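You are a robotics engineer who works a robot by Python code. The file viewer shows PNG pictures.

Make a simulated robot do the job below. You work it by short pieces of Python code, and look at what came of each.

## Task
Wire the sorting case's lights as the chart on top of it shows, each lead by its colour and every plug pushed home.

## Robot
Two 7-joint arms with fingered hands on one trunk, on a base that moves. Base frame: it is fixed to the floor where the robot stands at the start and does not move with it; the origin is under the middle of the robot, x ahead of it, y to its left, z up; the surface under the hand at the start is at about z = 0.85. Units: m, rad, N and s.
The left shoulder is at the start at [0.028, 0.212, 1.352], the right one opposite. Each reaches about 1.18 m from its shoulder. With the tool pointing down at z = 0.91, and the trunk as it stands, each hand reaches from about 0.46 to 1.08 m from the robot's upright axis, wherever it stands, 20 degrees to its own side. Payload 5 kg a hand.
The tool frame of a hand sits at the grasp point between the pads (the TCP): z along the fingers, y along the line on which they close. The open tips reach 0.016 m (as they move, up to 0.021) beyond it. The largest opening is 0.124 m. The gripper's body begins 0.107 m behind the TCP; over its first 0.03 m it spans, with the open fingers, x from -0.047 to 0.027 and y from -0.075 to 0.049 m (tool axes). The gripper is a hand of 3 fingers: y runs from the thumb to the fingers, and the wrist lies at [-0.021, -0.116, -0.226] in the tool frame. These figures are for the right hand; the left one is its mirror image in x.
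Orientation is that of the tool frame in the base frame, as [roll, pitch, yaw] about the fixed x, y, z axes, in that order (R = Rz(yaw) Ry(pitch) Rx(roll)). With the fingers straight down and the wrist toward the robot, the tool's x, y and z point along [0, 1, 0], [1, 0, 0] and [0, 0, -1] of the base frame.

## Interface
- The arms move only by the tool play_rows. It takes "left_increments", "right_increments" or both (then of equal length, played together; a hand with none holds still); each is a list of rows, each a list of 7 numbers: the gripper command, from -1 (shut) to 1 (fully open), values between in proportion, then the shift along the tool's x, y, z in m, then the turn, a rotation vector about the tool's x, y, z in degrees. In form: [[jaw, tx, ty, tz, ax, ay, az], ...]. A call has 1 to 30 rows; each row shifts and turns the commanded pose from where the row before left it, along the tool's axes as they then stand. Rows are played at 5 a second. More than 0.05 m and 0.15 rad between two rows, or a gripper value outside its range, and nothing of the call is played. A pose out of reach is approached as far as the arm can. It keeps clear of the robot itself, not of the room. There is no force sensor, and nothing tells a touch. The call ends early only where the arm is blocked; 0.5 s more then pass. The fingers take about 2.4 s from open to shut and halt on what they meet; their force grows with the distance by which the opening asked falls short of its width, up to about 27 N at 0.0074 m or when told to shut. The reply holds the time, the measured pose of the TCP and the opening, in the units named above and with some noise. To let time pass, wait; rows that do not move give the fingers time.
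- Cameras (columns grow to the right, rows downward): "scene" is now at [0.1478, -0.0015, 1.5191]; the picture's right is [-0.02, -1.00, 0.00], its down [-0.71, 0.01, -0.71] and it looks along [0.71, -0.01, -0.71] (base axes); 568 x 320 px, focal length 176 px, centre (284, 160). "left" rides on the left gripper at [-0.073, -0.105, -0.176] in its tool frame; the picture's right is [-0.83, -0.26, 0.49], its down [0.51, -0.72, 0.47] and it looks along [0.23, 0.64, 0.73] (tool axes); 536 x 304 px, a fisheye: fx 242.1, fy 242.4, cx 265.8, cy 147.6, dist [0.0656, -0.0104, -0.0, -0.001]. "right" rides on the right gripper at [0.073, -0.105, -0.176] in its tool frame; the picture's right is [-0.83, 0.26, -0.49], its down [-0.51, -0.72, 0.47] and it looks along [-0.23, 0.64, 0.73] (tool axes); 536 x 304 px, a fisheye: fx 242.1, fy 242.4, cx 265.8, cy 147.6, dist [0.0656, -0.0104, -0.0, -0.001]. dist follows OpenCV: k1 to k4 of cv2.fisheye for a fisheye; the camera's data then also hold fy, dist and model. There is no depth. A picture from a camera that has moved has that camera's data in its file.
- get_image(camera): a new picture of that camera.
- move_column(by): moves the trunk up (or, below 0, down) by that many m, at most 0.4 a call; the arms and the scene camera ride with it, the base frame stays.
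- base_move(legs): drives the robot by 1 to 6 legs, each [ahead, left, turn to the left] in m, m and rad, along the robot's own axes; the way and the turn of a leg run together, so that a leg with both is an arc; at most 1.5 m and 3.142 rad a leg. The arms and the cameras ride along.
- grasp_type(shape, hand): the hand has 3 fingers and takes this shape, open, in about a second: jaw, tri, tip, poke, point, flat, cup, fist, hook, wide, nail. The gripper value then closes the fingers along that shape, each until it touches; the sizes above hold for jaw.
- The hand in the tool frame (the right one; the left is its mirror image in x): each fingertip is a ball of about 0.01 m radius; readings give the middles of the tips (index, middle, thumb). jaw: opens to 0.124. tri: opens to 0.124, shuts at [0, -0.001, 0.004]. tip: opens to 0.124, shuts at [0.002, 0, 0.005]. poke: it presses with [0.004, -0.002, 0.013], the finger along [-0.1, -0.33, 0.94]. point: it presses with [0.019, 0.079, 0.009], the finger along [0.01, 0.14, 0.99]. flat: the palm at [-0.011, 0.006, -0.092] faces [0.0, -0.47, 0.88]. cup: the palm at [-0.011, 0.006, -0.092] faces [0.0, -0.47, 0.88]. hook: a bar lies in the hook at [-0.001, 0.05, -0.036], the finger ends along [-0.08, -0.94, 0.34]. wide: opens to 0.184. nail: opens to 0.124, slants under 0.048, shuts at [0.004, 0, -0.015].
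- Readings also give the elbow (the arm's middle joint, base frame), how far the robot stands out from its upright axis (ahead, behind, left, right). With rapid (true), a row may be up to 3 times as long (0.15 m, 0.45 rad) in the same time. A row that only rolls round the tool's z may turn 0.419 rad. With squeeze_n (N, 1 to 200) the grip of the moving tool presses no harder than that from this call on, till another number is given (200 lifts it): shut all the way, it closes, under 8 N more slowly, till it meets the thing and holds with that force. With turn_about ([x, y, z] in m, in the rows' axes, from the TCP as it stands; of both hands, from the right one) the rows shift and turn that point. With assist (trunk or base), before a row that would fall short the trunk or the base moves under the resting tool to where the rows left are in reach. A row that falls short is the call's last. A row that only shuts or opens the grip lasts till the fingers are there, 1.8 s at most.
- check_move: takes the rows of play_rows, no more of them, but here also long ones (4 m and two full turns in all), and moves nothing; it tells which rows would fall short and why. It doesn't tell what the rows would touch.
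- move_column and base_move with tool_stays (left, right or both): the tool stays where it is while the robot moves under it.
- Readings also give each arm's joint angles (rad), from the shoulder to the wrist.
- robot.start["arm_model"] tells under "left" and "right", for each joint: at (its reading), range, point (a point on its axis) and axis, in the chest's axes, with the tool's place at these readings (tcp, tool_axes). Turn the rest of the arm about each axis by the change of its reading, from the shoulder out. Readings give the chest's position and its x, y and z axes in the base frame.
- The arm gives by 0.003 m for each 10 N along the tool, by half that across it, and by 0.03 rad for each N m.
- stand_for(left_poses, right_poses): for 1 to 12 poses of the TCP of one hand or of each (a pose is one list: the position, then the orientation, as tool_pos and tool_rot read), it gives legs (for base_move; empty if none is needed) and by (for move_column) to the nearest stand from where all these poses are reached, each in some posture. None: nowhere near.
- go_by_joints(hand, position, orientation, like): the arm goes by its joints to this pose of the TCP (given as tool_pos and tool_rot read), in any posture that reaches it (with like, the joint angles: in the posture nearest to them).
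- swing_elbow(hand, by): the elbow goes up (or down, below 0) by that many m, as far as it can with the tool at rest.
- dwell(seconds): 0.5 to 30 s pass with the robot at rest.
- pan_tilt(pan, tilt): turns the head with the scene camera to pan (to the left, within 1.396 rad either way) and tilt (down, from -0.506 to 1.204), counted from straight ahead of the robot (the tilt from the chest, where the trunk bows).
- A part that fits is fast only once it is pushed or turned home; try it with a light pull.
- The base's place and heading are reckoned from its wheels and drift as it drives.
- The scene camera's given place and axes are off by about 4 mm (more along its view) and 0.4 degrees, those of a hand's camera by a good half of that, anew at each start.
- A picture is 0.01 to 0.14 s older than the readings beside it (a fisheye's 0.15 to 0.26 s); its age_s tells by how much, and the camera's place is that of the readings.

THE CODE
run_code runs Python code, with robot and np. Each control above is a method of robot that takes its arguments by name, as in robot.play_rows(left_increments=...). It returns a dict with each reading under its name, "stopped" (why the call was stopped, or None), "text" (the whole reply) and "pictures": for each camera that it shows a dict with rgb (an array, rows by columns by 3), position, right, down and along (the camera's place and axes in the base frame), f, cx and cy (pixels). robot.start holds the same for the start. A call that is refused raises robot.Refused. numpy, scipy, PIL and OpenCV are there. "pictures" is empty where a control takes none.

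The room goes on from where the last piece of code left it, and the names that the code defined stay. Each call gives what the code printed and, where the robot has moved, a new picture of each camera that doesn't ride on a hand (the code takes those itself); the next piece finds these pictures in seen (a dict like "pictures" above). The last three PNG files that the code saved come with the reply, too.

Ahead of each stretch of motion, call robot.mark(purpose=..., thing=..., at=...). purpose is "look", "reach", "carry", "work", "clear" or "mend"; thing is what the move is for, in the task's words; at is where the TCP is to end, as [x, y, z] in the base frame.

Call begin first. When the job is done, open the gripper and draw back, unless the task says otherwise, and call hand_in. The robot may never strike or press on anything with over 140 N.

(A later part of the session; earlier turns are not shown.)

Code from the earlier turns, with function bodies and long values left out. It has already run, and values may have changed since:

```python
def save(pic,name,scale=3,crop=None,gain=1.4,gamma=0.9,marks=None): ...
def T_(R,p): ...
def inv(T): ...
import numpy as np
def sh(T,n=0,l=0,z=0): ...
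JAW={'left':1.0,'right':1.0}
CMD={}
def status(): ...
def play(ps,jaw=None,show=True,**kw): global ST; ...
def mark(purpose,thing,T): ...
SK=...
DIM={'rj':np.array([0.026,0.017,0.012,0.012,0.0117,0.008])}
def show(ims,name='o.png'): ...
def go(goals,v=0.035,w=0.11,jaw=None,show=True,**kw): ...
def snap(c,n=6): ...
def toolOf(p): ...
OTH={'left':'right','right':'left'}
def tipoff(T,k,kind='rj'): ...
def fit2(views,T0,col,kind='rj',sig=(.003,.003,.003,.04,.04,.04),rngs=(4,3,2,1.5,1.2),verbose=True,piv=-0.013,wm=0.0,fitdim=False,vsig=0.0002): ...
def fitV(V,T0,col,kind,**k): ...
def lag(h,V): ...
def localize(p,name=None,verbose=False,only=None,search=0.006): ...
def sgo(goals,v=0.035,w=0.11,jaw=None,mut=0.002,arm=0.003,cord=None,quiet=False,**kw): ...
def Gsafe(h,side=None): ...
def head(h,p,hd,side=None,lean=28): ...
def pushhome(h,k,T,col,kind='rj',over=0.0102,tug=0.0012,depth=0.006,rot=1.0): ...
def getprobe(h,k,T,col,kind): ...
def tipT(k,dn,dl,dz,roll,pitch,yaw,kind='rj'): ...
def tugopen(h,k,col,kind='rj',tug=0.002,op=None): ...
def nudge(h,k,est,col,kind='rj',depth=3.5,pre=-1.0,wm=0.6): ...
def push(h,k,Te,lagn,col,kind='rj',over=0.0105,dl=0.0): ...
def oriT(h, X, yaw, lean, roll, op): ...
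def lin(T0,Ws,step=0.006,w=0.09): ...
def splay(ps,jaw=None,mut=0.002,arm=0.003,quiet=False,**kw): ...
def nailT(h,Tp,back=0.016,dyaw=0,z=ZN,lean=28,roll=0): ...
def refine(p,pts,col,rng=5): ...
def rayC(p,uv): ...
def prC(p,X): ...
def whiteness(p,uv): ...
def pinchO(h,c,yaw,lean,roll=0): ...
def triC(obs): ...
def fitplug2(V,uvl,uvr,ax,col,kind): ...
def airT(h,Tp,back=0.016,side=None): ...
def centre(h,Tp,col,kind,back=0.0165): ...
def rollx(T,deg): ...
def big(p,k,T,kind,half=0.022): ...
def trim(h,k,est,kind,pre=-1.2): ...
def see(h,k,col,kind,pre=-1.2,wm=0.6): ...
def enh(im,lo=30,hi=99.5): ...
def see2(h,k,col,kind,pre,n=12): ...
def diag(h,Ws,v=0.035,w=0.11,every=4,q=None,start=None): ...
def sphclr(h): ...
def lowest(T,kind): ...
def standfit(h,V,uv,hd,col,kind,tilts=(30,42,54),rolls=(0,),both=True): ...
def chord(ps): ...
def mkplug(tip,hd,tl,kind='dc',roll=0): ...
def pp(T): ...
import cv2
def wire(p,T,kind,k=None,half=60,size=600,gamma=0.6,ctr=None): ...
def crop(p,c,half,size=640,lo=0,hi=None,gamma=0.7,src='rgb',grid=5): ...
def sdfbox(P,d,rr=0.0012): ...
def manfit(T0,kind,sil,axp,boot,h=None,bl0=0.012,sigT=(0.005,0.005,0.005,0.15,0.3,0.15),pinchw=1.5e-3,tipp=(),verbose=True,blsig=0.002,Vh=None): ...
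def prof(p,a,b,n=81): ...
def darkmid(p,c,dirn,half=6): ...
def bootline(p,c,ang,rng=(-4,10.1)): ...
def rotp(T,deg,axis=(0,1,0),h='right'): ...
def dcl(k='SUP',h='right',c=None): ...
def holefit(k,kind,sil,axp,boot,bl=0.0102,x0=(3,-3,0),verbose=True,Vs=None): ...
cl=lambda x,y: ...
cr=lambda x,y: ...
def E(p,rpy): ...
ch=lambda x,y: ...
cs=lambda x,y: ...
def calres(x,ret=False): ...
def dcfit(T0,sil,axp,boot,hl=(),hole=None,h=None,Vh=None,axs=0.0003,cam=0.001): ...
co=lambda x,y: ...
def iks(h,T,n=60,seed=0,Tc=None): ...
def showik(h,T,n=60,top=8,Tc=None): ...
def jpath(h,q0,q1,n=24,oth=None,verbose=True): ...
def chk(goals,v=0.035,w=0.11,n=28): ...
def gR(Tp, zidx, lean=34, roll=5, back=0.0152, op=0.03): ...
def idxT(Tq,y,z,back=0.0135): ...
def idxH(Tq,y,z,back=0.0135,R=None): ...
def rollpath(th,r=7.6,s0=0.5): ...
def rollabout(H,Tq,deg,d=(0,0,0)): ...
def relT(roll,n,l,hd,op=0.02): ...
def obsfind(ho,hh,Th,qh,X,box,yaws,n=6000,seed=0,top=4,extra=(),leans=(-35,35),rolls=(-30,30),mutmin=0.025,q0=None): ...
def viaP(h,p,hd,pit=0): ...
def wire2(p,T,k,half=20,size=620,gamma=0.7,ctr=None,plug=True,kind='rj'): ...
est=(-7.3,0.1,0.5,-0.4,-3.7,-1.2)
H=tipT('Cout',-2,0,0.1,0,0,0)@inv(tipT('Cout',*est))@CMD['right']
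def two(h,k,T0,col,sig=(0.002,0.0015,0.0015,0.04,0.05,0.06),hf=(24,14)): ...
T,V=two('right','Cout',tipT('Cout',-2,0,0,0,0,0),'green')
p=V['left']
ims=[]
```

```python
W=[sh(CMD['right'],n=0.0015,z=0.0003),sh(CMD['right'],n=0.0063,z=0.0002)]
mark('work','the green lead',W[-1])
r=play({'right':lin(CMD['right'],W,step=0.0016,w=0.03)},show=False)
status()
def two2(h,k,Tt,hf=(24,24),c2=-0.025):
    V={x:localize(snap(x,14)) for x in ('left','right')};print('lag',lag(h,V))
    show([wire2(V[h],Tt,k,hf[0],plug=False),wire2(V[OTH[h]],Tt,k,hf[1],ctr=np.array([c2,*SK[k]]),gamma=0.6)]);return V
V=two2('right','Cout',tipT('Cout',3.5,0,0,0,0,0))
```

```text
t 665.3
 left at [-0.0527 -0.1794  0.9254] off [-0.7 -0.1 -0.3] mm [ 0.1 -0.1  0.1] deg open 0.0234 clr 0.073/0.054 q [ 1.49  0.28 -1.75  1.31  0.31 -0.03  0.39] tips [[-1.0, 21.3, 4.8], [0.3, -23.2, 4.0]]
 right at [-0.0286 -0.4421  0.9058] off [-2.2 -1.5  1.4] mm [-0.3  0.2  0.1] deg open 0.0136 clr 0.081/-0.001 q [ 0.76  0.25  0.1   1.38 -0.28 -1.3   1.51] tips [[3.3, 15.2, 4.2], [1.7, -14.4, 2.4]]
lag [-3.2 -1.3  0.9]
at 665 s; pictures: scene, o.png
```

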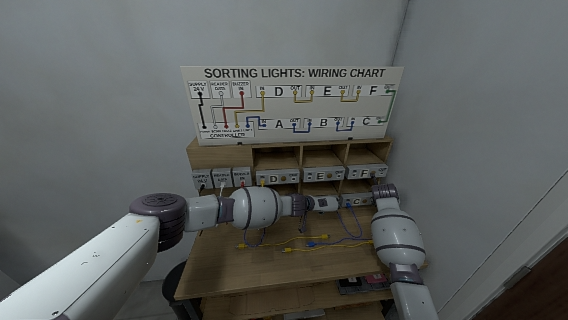

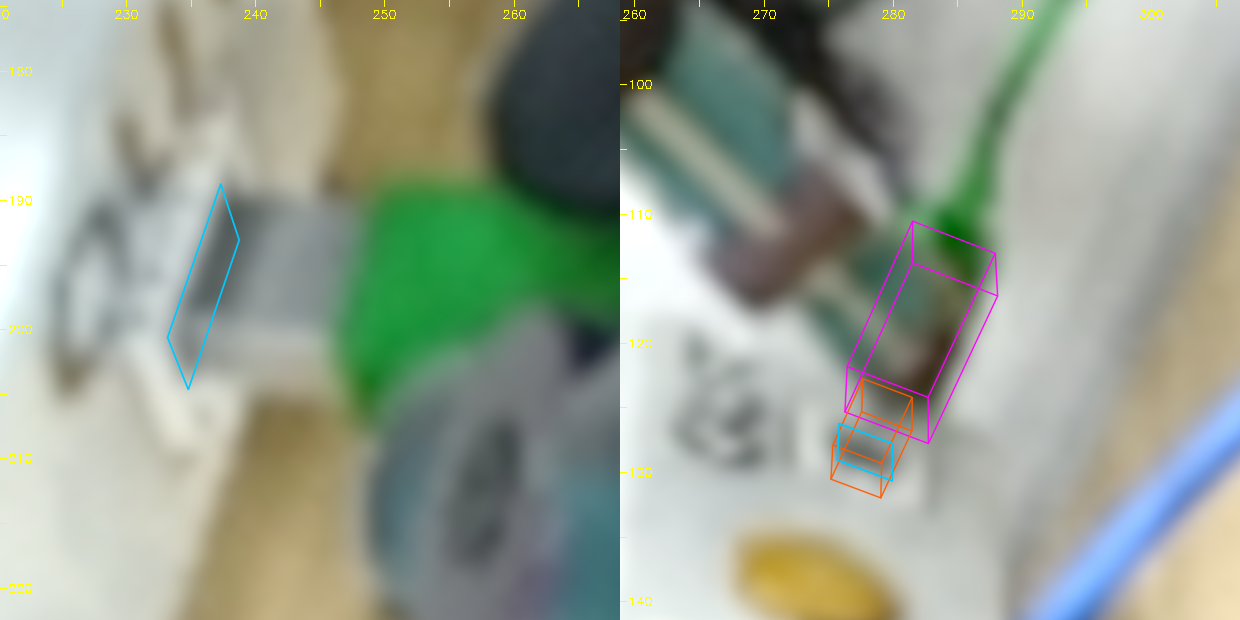

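```python
T=fit2([V['right']],tipT('Cout',1,0,0,0,2,6),'green','rj',sig=(0.002,0.0015,0.0007,0.05,0.04,0.15),rngs=(4,3,2,1.5,1.2,1.2),wm=0.6);print(tipoff(T,'Cout'))
show([wire2(V['right'],T,'Cout',24),wire2(V['left'],T,'Cout',24,ctr=np.array([-0.025,*SK['Cout']]),gamma=0.6)])
a,_=crop(V['right'],(240,196),15,size=640,gamma=1.0,lo=10);b,_=crop(V['left'],(279,124),10,size=640,gamma=1.0,lo=10);show([a,b],'w.png')
```

```text
plug [-0.012  -0.4405  0.8974] rpy [0.2 1.4 0.5] d [-0.9  2.  -0.2] sd [0.3 0.5 0.7] [2.5 1.6 1.2] n [46] mad px 0.06 
[ 0.03 -0.53  0.09]
at 665 s; pictures: o.png, w.png
```

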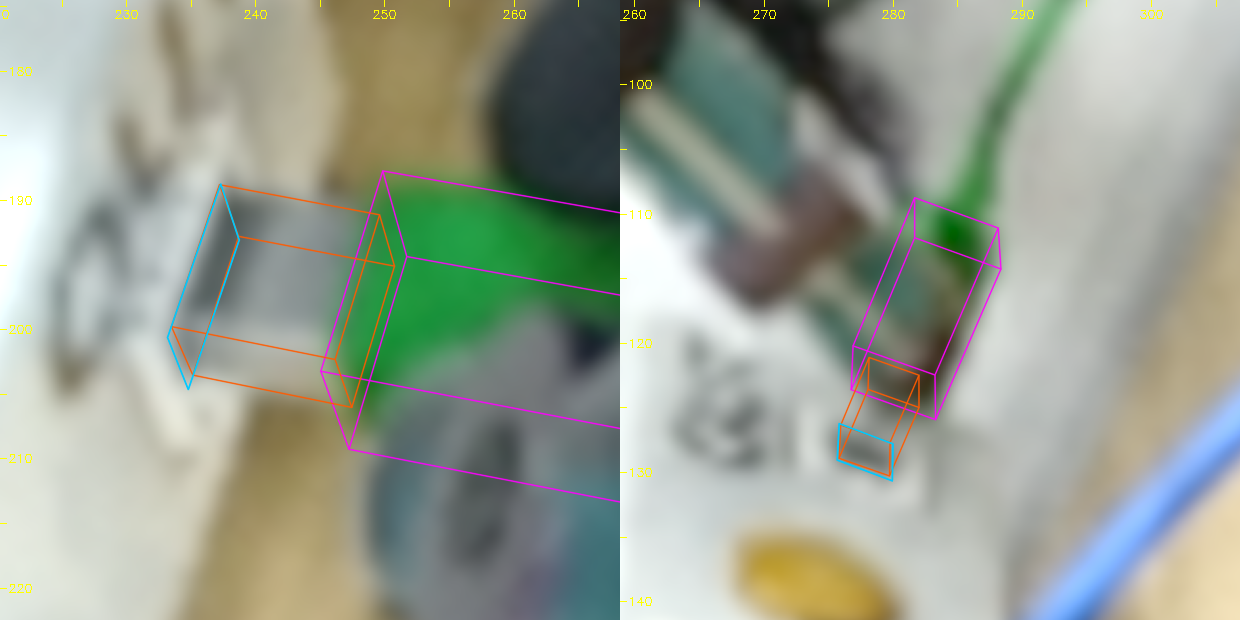

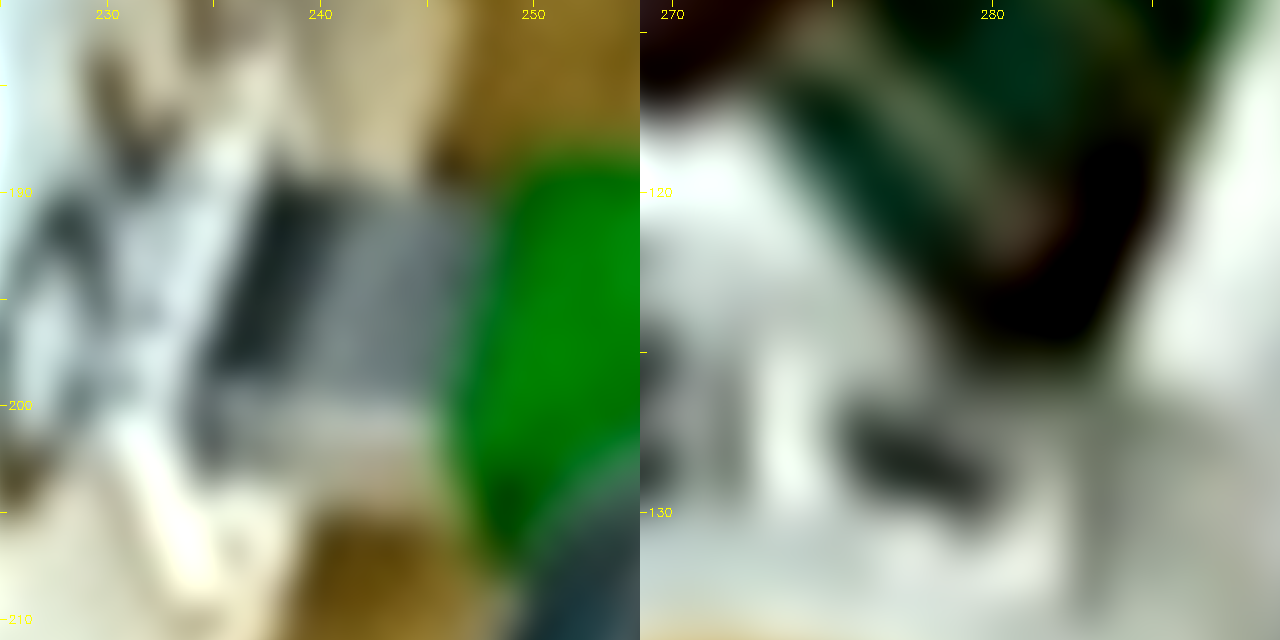

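```python
r=play({'right':lin(CMD['right'],[sh(CMD['right'],n=-0.0052,z=0.0012,l=0.0002)],step=0.0026)},show=False)
status()
V={x:localize(snap(x,20)) for x in ('left','right')}
def axdots(p,Tt,k,half,ctr,size=620):
    im=wire2(p,Tt,k,half=half,ctr=ctr,gamma=0.6,size=size);c=prC(p,ctr)[0];s=size/(2*half)
    for x in np.arange(-0.026,-0.05,-0.002):
        u=(prC(p,(Tt@np.array([x,0,0,1]))[:3])[0]-c)*s+size/2;cv2.circle(im,(int(u[0]),int(u[1])),1,(255,0,0),-1)
    return im
Tt=tipT('Cout',-1.5,0,0,0,0,0)
show([wire2(V['right'],Tt,'Cout',22),axdots(V['left'],Tt,'Cout',17,np.array([-0.024,*SK['Cout']]))])
a,_=crop(V['right'],(240,196),18,size=640,gamma=1.0,lo=10);b,_=crop(V['left'],(282,116),16,size=640,gamma=0.8,lo=5);show([a,b],'w.png')
```

```text
t 666.3
 left at [-0.052  -0.179   0.9251] off [-0.   0.4 -0.6] mm [-0.  -0.1  0. ] deg open 0.0234 clr 0.073/0.055 q [ 1.49  0.28 -1.75  1.31  0.31 -0.03  0.39] tips [[-1.0, 21.3, 4.8], [0.3, -23.2, 4.0]]
 right at [-0.0298 -0.4398  0.905 ] off [ 1.7  0.6 -0.6] mm [-0.1  0.2  0.1] deg open 0.0127 clr 0.083/0.002 q [ 0.76  0.24  0.11  1.39 -0.27 -1.3   1.5 ] tips [[3.5, 14.2, 4.2], [2.3, -14.4, 3.1]]
at 667 s; pictures: scene, o.png, w.png
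```

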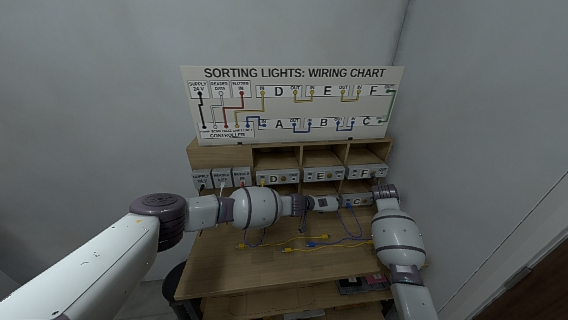

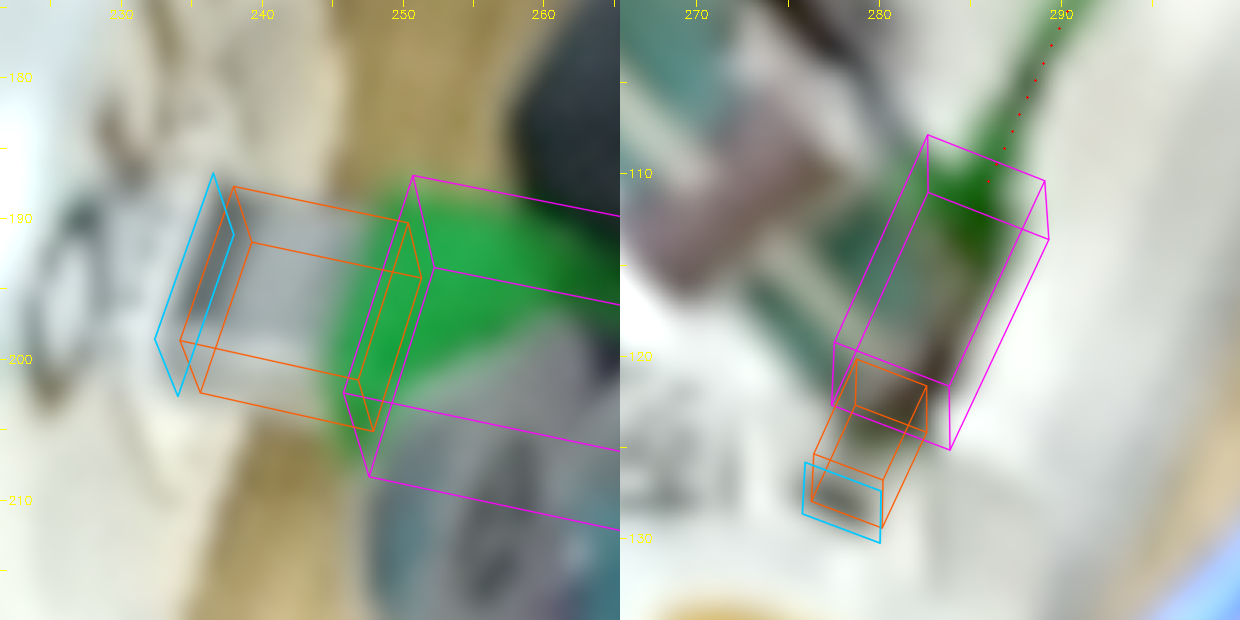

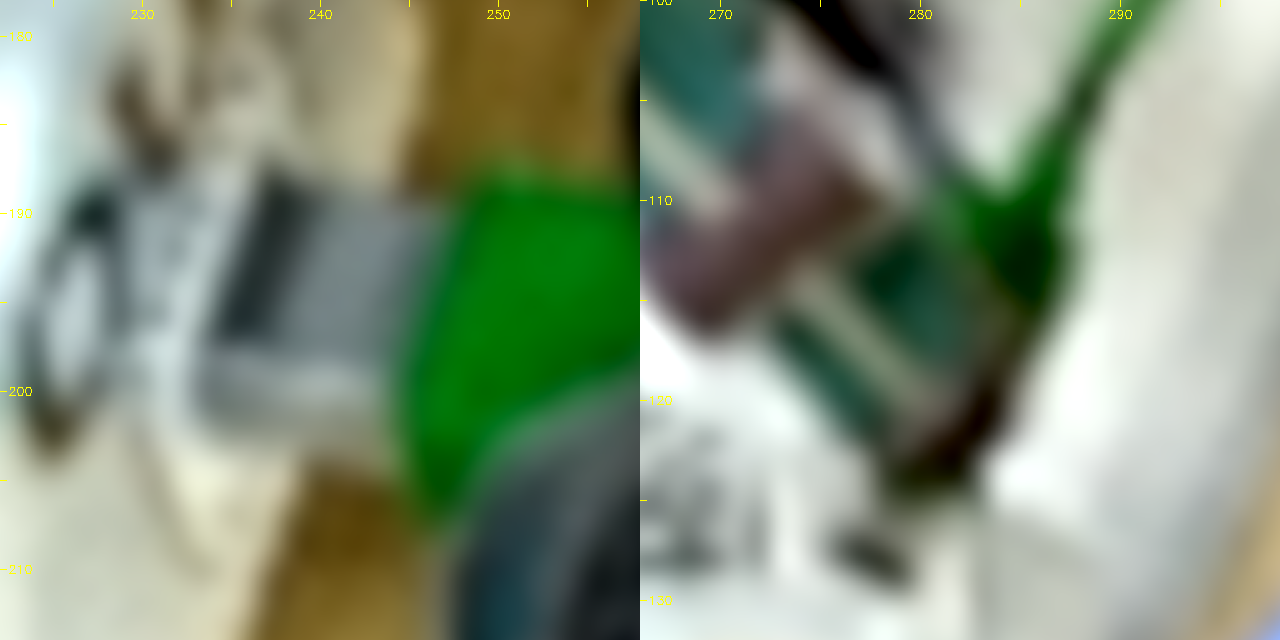

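```python
def edgeR(pic,v,u0,u1):
    u,f=prof(pic,(u0,v),(u1,v),121);i=f.argmin();g_=f[i:];th=(g_.max()+g_[0])/2;j=np.argmax(g_>th);return u[i+j,0]
pa,pb=p,V['left']
for v in (100,102,104,106,108):
    print(v,[darkmid(q_,np.array([291.5-(v-100)*0.5,v]),np.array([0.,1.]),5)[0][0].round(2) for q_ in (pa,pb)])
for v in range(111,126):
    u0=285-(v-111)*0.42;print(v,[edgeR(q_,v,u0,u0+7).round(2) for q_ in (pa,pb)],[np.interp(v,*prC(q_,np.array([[-0.045,-0.44+0.0067,0.897-0.0066],[-0.01,-0.44+0.0067,0.897-0.0066]])).T[::-1]).round(2) for q_ in (pa,pb)])
a,_=crop(pa,(281,118),17,size=640,gamma=0.8,lo=5);b,_=crop(pb,(281,118),17,size=640,gamma=0.8,lo=5);show([a,b],'w.png')
print([prC(q_,np.array([0,*SK['Cout']]))[0].round(2) for q_ in (pa,pb)])
```

```text
100 [np.float64(290.84), np.float64(291.14)]
102 [np.float64(289.95), np.float64(289.81)]
104 [np.float64(289.0), np.float64(288.46)]
106 [np.float64(288.28), np.float64(287.54)]
108 [np.float64(287.91), np.float64(286.62)]
111 [np.float64(289.26), np.float64(287.51)] [np.float64(290.33), np.float64(290.36)]
112 [np.float64(289.3), np.float64(287.73)] [np.float64(289.86), np.float64(289.89)]
113 [np.float64(289.24), np.float64(287.84)] [np.float64(289.39), np.float64(289.42)]
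114 [np.float64(288.87), np.float64(287.71)] [np.float64(288.92), np.float64(288.95)]
115 [np.float64(288.28), np.float64(287.46)] [np.float64(288.46), np.float64(288.48)]
116 [np.float64(287.68), np.float64(287.1)] [np.float64(287.99), np.float64(288.01)]
117 [np.float64(287.03), np.float64(286.62)] [np.float64(287.52), np.float64(287.54)]
118 [np.float64(286.79), np.float64(286.08)] [np.float64(287.05), np.float64(287.08)]
119 [np.float64(286.6), np.float64(285.61)] [np.float64(286.58), np.float64(286.61)]
120 [np.float64(286.24), np.float64(285.19)] [np.float64(286.11), np.float64(286.14)]
121 [np.float64(285.64), np.float64(284.94)] [np.float64(285.65), np.float64(285.67)]
122 [np.float64(284.99), np.float64(284.35)] [np.float64(285.18), np.float64(285.2)]
123 [np.float64(284.51), np.float64(283.46)] [np.float64(284.71), np.float64(284.73)]
124 [np.float64(283.27), np.float64(283.33)] [np.float64(284.24), np.float64(284.26)]
125 [np.float64(282.91), np.float64(283.38)] [np.float64(283.77), np.float64(283.79)]
[array([278.  , 127.94]), array([277.98, 128.01])]
at 667 s; pictures: w.png
```

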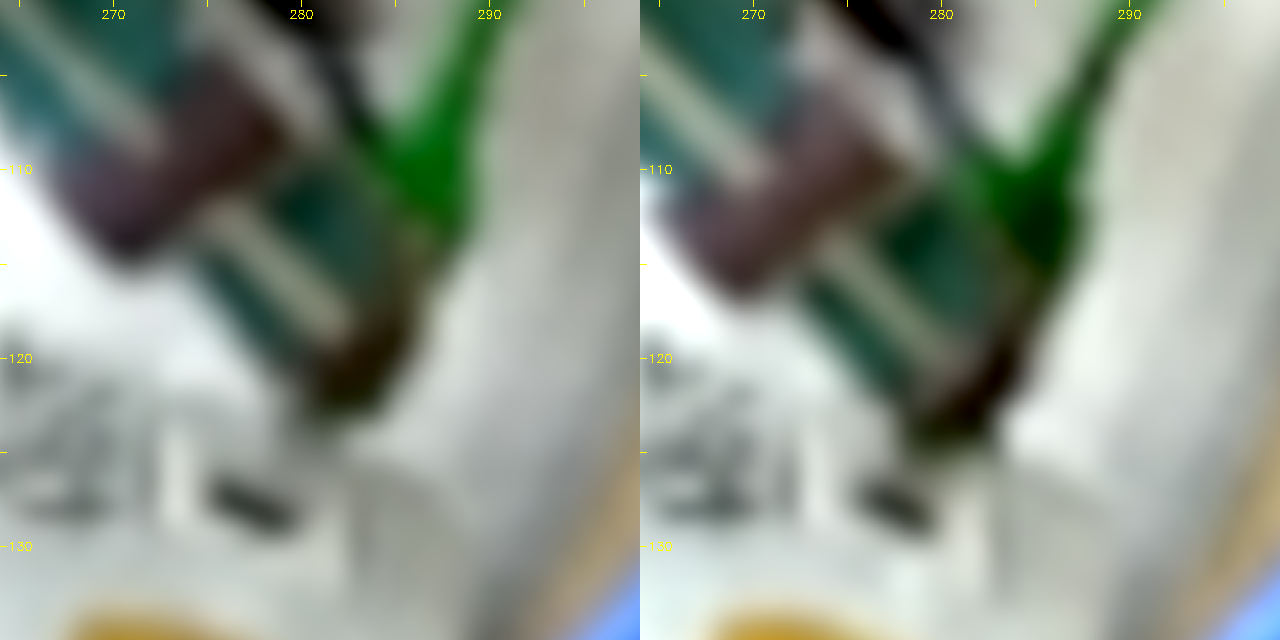

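```python
Hh=inv(tipT('Cout',-0.2,0,0.7,2.5,0,0))@CMD['right']
W=[tipT('Cout',-1.5,0,0.4,1,0,0)@Hh,tipT('Cout',-1.0,0.1,0.1,0,0,0)@Hh,tipT('Cout',4.0,0.3,-0.2,0,0,0)@Hh]
mark('work','the green lead',W[-1])
r=play({'right':lin(CMD['right'],W,step=0.0013,w=0.025)},show=False)
status()
V={x:localize(snap(x,16)) for x in ('left','right')};print(lag('right',V))
Tt=tipT('Cout',2,0,0,0,0,0)
show([wire2(V['right'],Tt,'Cout',22),axdots(V['left'],Tt,'Cout',17,np.array([-0.024,*SK['Cout']]))])
a,_=crop(V['right'],(240,196),18,size=640,gamma=1.0,lo=10);b,_=crop(V['left'],(281,118),17,size=640,gamma=0.8,lo=5);show([a,b],'w.png')
```

```text
t 668.4
 left at [-0.0524 -0.1792  0.9251] off [-0.4  0.1 -0.6] mm [-0.  -0.1  0. ] deg open 0.0234 clr 0.073/0.055 q [ 1.49  0.28 -1.75  1.31  0.31 -0.03  0.39] tips [[-1.0, 21.3, 4.8], [0.3, -23.2, 4.0]]
 right at [-0.0288 -0.4418  0.9039] off [-1.5 -2.  -0.8] mm [-0.1 -0.   0.4] deg open 0.0113 clr 0.091/0.003 q [ 0.76  0.24  0.09  1.38 -0.31 -1.29  1.52] tips [[3.3, 14.0, 4.8], [2.4, -13.5, 3.2]]
[-2.7 -1.7 -0.8]
at 668 s; pictures: scene, o.png, w.png
```

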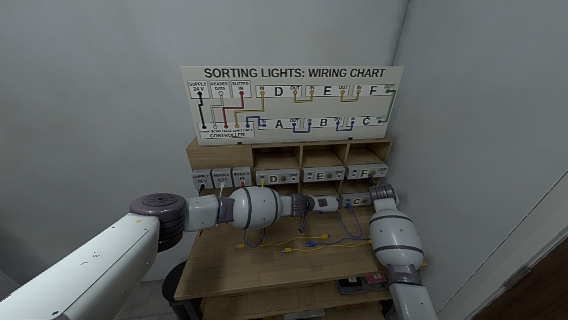

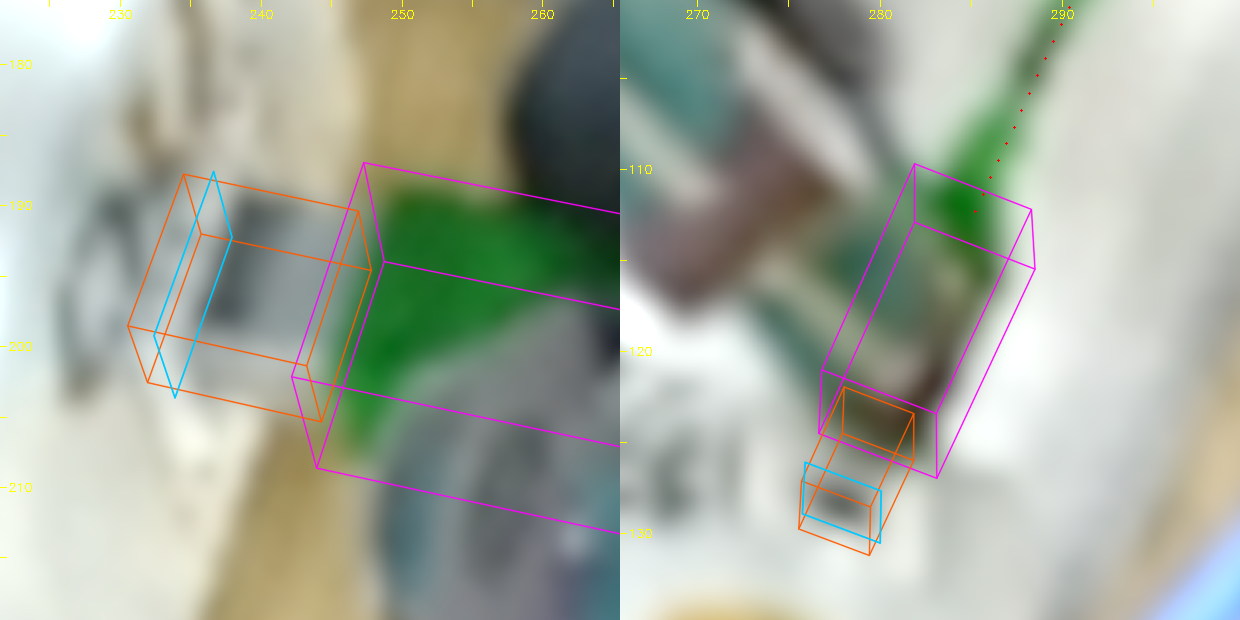

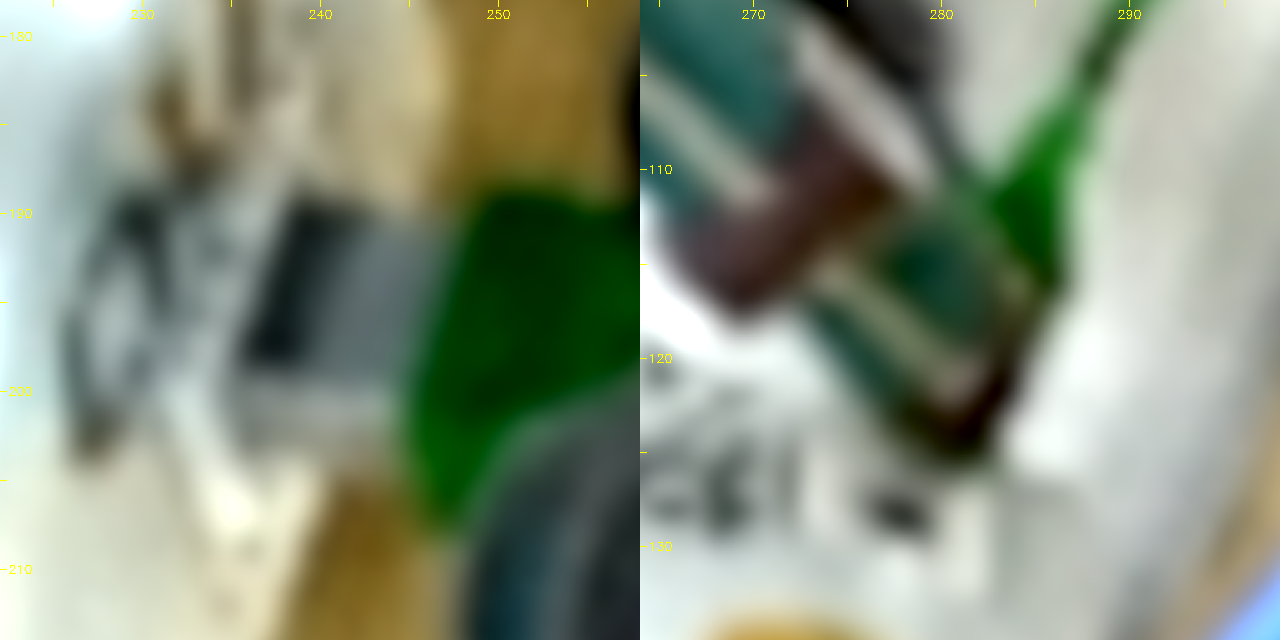

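```python
import inspect as _I
names='sh yawed pitched rollx rotp rollabout lerpT E pp axT plugT head pinchO pinchT graspT gT gR viaP airT mkplug rakeT rakepath hover preT Gsafe Gnom sockT tipT obsT obssearch2 obsfind viewinfo clr sphO sphclr iks showik track spheres mark plan sim diag gate chk sgo go play lin splay hold swingdo setshape jawv status chord look vsync snap localize save show crop wire wire2 axdots two two2 overlay topview tabview triC rayC prC tablept fit2 fitV tablefit fitplug2 standfit lowest centre tipoff lag ballz tipsC inspect align trim see see2 nudge push getprobe tugopen addcord lcord vcord cordd'.split()
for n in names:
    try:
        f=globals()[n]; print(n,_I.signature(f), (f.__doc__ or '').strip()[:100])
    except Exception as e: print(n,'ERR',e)
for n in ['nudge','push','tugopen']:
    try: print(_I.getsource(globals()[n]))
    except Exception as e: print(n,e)
status()
```

```text
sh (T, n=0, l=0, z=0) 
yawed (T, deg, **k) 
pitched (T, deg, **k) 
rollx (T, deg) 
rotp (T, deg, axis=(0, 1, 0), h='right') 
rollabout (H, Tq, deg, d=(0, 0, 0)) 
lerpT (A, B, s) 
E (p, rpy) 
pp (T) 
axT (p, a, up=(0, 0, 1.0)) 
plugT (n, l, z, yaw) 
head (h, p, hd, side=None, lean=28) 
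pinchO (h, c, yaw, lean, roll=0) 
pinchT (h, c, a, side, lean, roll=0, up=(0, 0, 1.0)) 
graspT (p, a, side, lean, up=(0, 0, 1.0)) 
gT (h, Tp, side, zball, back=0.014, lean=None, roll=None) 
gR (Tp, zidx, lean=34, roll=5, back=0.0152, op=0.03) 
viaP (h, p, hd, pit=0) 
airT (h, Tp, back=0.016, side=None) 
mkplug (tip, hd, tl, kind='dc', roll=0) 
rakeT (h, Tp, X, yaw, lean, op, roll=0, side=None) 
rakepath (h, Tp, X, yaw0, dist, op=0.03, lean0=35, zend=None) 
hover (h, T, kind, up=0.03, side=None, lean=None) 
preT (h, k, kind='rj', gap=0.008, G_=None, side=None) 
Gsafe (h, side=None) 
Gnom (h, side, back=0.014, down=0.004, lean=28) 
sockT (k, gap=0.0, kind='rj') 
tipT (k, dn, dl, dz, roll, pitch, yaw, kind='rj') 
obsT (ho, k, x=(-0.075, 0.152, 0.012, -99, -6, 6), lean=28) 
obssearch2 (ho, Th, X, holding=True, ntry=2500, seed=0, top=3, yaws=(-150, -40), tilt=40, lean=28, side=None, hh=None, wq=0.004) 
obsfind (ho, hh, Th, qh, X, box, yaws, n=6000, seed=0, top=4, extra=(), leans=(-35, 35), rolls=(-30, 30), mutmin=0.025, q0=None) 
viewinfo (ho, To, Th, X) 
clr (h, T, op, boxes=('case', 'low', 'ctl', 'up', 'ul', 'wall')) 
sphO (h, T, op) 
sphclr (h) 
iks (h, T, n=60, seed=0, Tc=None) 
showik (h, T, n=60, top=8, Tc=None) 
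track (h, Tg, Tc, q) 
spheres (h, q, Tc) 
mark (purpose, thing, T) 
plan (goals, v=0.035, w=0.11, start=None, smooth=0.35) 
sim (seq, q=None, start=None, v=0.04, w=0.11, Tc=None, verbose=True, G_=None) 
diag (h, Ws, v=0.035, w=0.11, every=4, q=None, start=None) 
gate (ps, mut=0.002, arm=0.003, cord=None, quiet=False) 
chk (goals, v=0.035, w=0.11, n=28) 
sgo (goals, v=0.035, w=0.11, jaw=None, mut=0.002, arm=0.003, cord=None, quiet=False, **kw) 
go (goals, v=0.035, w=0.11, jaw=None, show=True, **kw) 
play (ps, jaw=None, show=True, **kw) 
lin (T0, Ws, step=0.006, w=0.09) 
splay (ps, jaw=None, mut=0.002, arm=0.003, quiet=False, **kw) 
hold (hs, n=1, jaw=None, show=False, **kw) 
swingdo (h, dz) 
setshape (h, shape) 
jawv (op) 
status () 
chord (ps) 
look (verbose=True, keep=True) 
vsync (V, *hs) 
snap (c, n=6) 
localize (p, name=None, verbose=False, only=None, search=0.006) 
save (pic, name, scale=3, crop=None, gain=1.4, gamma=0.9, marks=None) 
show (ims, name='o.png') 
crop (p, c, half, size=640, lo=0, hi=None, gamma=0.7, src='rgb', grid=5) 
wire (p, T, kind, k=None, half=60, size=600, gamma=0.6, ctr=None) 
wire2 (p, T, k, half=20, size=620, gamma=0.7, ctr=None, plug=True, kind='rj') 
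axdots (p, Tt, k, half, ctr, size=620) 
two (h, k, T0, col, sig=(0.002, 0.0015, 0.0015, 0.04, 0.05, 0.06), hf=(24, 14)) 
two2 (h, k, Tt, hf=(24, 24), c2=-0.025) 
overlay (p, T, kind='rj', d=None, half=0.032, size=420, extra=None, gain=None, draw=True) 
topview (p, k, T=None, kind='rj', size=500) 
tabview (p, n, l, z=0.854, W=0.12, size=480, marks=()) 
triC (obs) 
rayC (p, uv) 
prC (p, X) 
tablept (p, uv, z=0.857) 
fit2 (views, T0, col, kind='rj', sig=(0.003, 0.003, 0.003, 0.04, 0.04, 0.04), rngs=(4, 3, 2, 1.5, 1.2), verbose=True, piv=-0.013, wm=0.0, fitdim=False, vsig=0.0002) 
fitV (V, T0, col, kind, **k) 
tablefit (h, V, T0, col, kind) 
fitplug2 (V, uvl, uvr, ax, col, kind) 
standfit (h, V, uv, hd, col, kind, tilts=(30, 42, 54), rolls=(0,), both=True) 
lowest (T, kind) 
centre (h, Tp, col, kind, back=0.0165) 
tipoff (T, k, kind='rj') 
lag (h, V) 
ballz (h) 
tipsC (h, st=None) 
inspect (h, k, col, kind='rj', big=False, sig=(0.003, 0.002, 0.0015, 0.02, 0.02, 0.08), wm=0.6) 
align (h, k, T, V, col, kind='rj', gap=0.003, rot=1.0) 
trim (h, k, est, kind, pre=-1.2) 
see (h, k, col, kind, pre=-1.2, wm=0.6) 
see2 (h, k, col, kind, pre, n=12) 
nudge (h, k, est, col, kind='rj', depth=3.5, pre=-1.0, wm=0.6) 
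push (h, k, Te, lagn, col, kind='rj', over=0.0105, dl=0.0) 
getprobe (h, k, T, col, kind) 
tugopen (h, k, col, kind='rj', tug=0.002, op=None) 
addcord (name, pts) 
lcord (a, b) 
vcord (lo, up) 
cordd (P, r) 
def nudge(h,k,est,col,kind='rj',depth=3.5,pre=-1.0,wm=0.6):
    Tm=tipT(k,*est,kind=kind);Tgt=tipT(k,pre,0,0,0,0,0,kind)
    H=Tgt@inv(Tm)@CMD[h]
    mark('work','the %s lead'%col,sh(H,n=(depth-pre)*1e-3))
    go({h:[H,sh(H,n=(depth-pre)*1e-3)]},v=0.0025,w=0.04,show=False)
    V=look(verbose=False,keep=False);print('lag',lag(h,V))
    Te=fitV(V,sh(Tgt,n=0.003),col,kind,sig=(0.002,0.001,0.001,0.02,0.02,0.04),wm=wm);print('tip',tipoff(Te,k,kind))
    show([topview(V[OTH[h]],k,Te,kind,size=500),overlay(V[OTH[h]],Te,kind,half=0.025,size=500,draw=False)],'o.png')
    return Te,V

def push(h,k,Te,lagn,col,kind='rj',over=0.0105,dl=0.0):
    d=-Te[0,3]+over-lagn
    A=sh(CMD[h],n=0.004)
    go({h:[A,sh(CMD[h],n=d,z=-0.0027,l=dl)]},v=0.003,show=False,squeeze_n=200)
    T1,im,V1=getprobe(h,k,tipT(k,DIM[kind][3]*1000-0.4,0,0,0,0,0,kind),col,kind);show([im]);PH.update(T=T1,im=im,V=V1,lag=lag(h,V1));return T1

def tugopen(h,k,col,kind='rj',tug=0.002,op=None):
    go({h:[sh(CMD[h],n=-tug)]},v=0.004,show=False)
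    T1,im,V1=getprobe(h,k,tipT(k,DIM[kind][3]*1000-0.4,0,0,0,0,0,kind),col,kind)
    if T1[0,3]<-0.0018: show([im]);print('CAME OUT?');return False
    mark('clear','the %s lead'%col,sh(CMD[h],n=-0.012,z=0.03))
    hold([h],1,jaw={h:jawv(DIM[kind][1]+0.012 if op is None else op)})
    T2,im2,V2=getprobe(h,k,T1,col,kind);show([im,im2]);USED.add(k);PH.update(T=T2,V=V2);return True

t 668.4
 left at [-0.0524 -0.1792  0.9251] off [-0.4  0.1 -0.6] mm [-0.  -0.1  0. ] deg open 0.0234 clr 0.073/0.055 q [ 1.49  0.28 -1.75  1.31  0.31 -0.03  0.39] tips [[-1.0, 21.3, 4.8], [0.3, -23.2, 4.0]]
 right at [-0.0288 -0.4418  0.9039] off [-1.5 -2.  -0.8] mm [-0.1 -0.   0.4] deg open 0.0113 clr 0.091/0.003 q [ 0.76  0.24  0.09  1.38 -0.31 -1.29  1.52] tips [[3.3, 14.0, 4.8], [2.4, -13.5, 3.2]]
at 668 s; pictures: none, as the robot has not moved
```

```python
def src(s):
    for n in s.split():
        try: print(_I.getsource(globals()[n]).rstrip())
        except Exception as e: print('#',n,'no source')
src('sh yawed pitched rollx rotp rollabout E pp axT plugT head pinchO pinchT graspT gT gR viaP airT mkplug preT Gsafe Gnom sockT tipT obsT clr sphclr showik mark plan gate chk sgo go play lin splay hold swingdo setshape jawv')
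```

```text
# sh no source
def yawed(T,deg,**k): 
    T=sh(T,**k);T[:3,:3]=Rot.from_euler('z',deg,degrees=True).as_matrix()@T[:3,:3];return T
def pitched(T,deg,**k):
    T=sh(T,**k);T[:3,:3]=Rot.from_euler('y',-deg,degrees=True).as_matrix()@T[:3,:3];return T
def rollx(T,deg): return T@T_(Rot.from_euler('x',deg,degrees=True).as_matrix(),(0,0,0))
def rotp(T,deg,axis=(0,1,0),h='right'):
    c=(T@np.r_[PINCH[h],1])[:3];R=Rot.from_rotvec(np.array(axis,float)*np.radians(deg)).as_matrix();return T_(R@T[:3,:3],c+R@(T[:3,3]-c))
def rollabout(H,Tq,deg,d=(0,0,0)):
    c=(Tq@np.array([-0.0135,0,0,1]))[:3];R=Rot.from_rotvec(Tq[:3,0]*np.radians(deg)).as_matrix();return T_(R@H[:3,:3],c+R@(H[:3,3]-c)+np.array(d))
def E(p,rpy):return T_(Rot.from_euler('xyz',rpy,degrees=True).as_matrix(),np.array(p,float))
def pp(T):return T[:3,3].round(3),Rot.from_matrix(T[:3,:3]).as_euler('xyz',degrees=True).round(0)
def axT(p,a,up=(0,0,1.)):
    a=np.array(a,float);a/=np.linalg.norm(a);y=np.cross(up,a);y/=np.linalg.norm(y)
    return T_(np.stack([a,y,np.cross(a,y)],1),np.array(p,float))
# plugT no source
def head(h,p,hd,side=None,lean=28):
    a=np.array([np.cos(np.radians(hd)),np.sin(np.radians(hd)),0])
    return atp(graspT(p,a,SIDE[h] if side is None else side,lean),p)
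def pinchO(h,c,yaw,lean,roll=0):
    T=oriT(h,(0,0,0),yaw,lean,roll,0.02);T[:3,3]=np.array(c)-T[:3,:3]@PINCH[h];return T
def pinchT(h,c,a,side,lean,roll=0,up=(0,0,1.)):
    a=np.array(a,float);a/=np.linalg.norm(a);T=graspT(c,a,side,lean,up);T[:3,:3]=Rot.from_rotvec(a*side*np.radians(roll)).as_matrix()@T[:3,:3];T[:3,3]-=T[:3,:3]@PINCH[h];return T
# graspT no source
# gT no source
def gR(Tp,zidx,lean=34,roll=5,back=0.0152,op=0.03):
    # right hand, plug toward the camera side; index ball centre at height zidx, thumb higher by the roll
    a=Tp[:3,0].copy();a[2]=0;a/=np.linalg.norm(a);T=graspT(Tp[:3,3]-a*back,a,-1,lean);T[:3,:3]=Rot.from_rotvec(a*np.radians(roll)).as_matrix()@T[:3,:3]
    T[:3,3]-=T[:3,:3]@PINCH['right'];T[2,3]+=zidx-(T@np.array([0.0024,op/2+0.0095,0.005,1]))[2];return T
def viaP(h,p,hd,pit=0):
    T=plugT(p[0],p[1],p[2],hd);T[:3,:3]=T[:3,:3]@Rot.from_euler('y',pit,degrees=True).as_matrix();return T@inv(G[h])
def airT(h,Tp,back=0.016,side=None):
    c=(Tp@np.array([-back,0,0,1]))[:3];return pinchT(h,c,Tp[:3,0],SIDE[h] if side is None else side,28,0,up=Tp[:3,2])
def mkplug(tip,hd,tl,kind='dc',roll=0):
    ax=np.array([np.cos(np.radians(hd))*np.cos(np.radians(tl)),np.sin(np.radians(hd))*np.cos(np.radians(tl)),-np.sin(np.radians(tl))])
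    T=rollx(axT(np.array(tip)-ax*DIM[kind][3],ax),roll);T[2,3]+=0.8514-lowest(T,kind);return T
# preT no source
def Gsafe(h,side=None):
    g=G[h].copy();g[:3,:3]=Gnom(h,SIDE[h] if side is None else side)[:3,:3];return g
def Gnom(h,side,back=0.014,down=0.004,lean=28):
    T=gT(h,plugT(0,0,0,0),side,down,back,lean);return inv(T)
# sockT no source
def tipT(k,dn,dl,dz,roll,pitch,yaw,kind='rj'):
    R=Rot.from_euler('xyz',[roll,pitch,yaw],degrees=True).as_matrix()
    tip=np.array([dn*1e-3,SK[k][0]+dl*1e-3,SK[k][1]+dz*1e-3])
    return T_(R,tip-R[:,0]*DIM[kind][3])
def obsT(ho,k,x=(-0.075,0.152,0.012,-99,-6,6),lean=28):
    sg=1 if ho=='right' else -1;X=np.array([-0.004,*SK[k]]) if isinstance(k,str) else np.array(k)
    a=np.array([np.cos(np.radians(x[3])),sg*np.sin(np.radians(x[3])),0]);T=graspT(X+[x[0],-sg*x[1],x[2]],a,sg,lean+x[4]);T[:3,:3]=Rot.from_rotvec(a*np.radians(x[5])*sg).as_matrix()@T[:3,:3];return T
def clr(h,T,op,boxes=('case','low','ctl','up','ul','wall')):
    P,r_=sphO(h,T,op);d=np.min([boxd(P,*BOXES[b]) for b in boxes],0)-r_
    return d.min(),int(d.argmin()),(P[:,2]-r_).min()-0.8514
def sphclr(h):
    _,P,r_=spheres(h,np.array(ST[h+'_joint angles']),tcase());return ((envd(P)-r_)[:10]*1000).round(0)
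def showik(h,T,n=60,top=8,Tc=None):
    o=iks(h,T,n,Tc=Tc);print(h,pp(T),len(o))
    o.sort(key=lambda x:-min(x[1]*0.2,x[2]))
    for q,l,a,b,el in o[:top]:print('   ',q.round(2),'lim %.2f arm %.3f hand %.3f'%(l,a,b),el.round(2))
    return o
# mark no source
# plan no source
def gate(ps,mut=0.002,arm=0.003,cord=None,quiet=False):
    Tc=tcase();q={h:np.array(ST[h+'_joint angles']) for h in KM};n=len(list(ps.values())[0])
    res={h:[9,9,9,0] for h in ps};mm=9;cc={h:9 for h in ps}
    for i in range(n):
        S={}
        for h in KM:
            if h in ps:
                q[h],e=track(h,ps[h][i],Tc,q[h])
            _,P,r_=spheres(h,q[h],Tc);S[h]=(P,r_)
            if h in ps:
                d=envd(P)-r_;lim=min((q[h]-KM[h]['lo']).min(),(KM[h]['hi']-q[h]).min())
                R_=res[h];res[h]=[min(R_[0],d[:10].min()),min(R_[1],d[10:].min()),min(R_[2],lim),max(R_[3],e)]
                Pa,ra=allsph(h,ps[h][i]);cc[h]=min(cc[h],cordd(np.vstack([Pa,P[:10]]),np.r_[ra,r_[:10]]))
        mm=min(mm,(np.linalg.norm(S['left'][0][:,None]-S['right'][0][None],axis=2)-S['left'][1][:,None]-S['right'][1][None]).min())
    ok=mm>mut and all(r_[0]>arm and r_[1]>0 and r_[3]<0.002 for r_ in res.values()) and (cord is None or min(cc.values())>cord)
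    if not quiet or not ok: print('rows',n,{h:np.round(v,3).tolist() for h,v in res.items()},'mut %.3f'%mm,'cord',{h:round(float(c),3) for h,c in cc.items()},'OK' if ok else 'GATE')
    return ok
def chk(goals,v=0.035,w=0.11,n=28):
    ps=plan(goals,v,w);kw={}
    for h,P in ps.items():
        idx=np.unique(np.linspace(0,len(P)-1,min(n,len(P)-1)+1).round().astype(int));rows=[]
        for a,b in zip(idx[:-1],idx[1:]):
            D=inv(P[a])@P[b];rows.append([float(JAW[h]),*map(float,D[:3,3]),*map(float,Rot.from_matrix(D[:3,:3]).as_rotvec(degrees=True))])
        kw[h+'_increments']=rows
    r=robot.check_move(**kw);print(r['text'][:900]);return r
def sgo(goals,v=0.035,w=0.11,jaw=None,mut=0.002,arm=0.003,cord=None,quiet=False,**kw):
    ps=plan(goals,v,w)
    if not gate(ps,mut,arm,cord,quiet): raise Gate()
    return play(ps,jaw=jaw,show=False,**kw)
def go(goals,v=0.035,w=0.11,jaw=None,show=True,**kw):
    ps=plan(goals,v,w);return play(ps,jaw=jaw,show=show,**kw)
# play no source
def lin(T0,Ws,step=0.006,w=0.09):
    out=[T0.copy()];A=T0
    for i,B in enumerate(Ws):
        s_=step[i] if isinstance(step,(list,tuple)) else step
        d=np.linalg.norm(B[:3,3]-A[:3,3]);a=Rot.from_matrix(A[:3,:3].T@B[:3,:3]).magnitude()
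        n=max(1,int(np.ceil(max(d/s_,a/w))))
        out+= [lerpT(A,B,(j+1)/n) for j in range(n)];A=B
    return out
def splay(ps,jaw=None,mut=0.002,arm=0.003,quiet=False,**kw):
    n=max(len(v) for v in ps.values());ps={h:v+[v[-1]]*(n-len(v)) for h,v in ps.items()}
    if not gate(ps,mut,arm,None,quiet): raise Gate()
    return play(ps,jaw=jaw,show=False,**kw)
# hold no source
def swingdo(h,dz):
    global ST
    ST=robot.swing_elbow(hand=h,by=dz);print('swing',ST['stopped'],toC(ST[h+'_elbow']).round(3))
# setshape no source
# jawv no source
at 668 s; pictures: none, as the robot has not moved
```

```python
V=two2('right','Cout',tipT('Cout',2.0,0,0,0,0,0),hf=(26,16))
print(CMD['right'][:3,3],JAW)
save(V['right'],'r.png',2,gain=1.3)
```

```text
lag [-2.7 -1.7 -0.8]
[-0.02732863 -0.43975415  0.90469119] {'left': -0.6290322580645161, 'right': -1}
at 668 s; pictures: o.png, r.png
```

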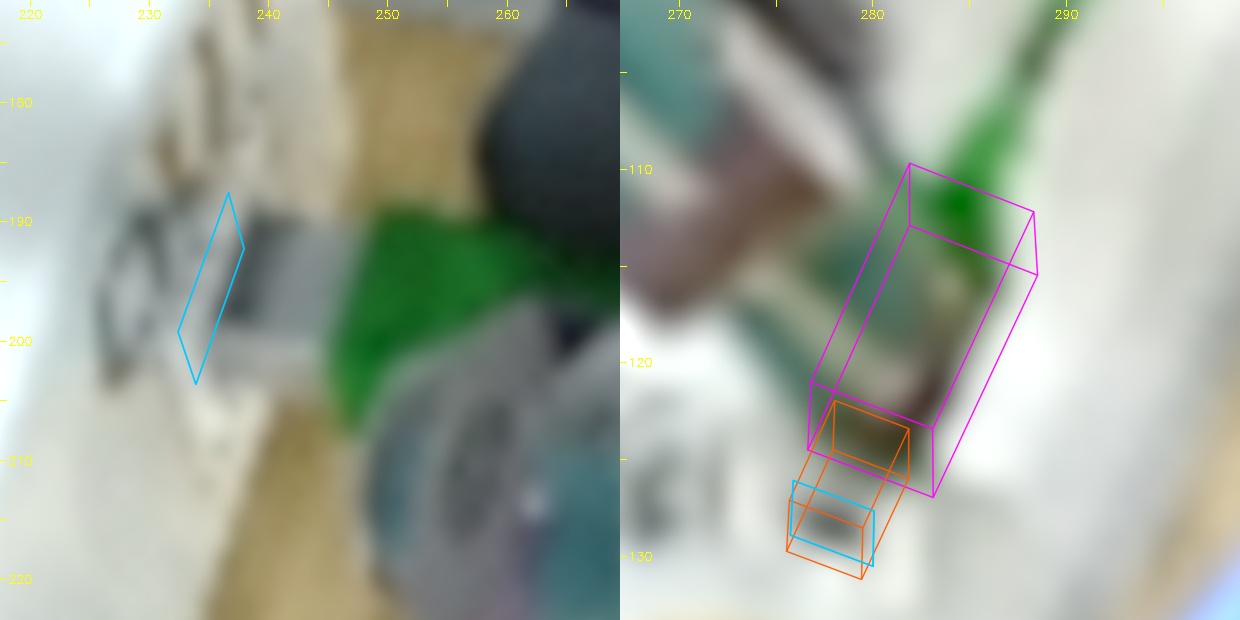

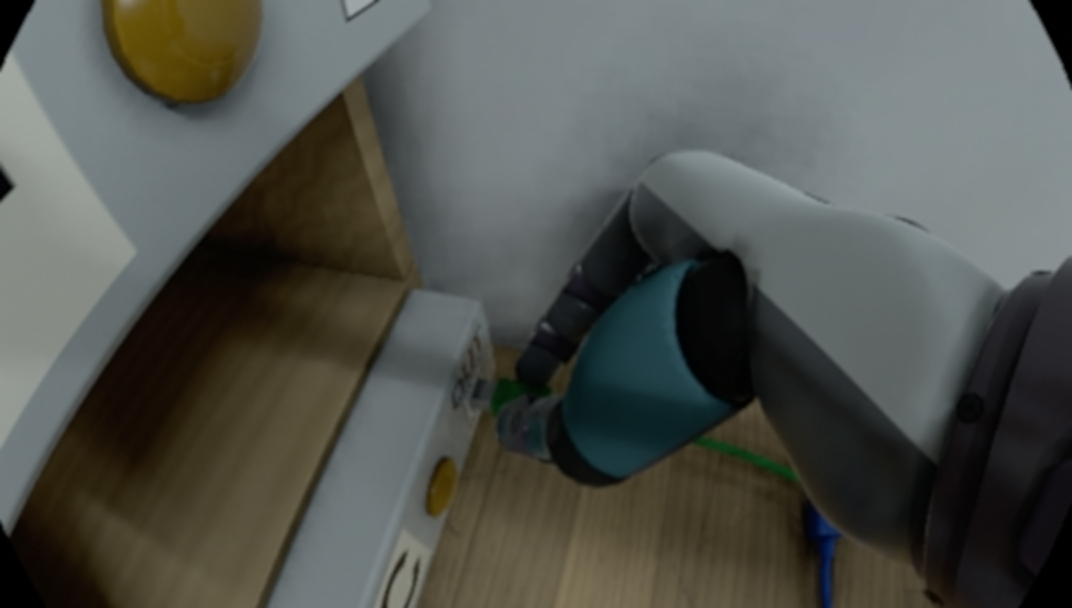

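```python
def metalprof(p,k,size=620):
    return wire2(p,tipT(k,0,0,0,0,0,0),k,22,plug=False)
Vb=V
H=sh(CMD['right'],n=0.0045,l=0.001,z=-0.0008)
mark('work','the green lead',H)
go({'right':[H]},v=0.0025,w=0.04,show=False,squeeze_n=200)
V={x:localize(snap(x,10)) for x in ('left','right')};print('lag',lag('right',V));status()
show([metalprof(Vb['right'],'Cout'),metalprof(V['right'],'Cout')])
```

```text
lag [-1.7 -2.6  0.7]
t 669.3
 left at [-0.0526 -0.1792  0.9253] off [-0.6  0.1 -0.4] mm [-0.  -0.1  0. ] deg open 0.0234 clr 0.074/0.055 q [ 1.49  0.28 -1.75  1.31  0.31 -0.03  0.39] tips [[-1.0, 21.3, 4.8], [0.3, -23.2, 4.0]]
 right at [-0.024  -0.4412  0.904 ] off [-1.2 -2.4  0.1] mm [-0.1 -0.   0.4] deg open 0.0106 clr 0.089/0.001 q [ 0.76  0.24  0.09  1.37 -0.32 -1.28  1.52] tips [[3.5, 12.8, 4.0], [2.2, -13.5, 3.2]]
at 669 s; pictures: scene, o.png
```

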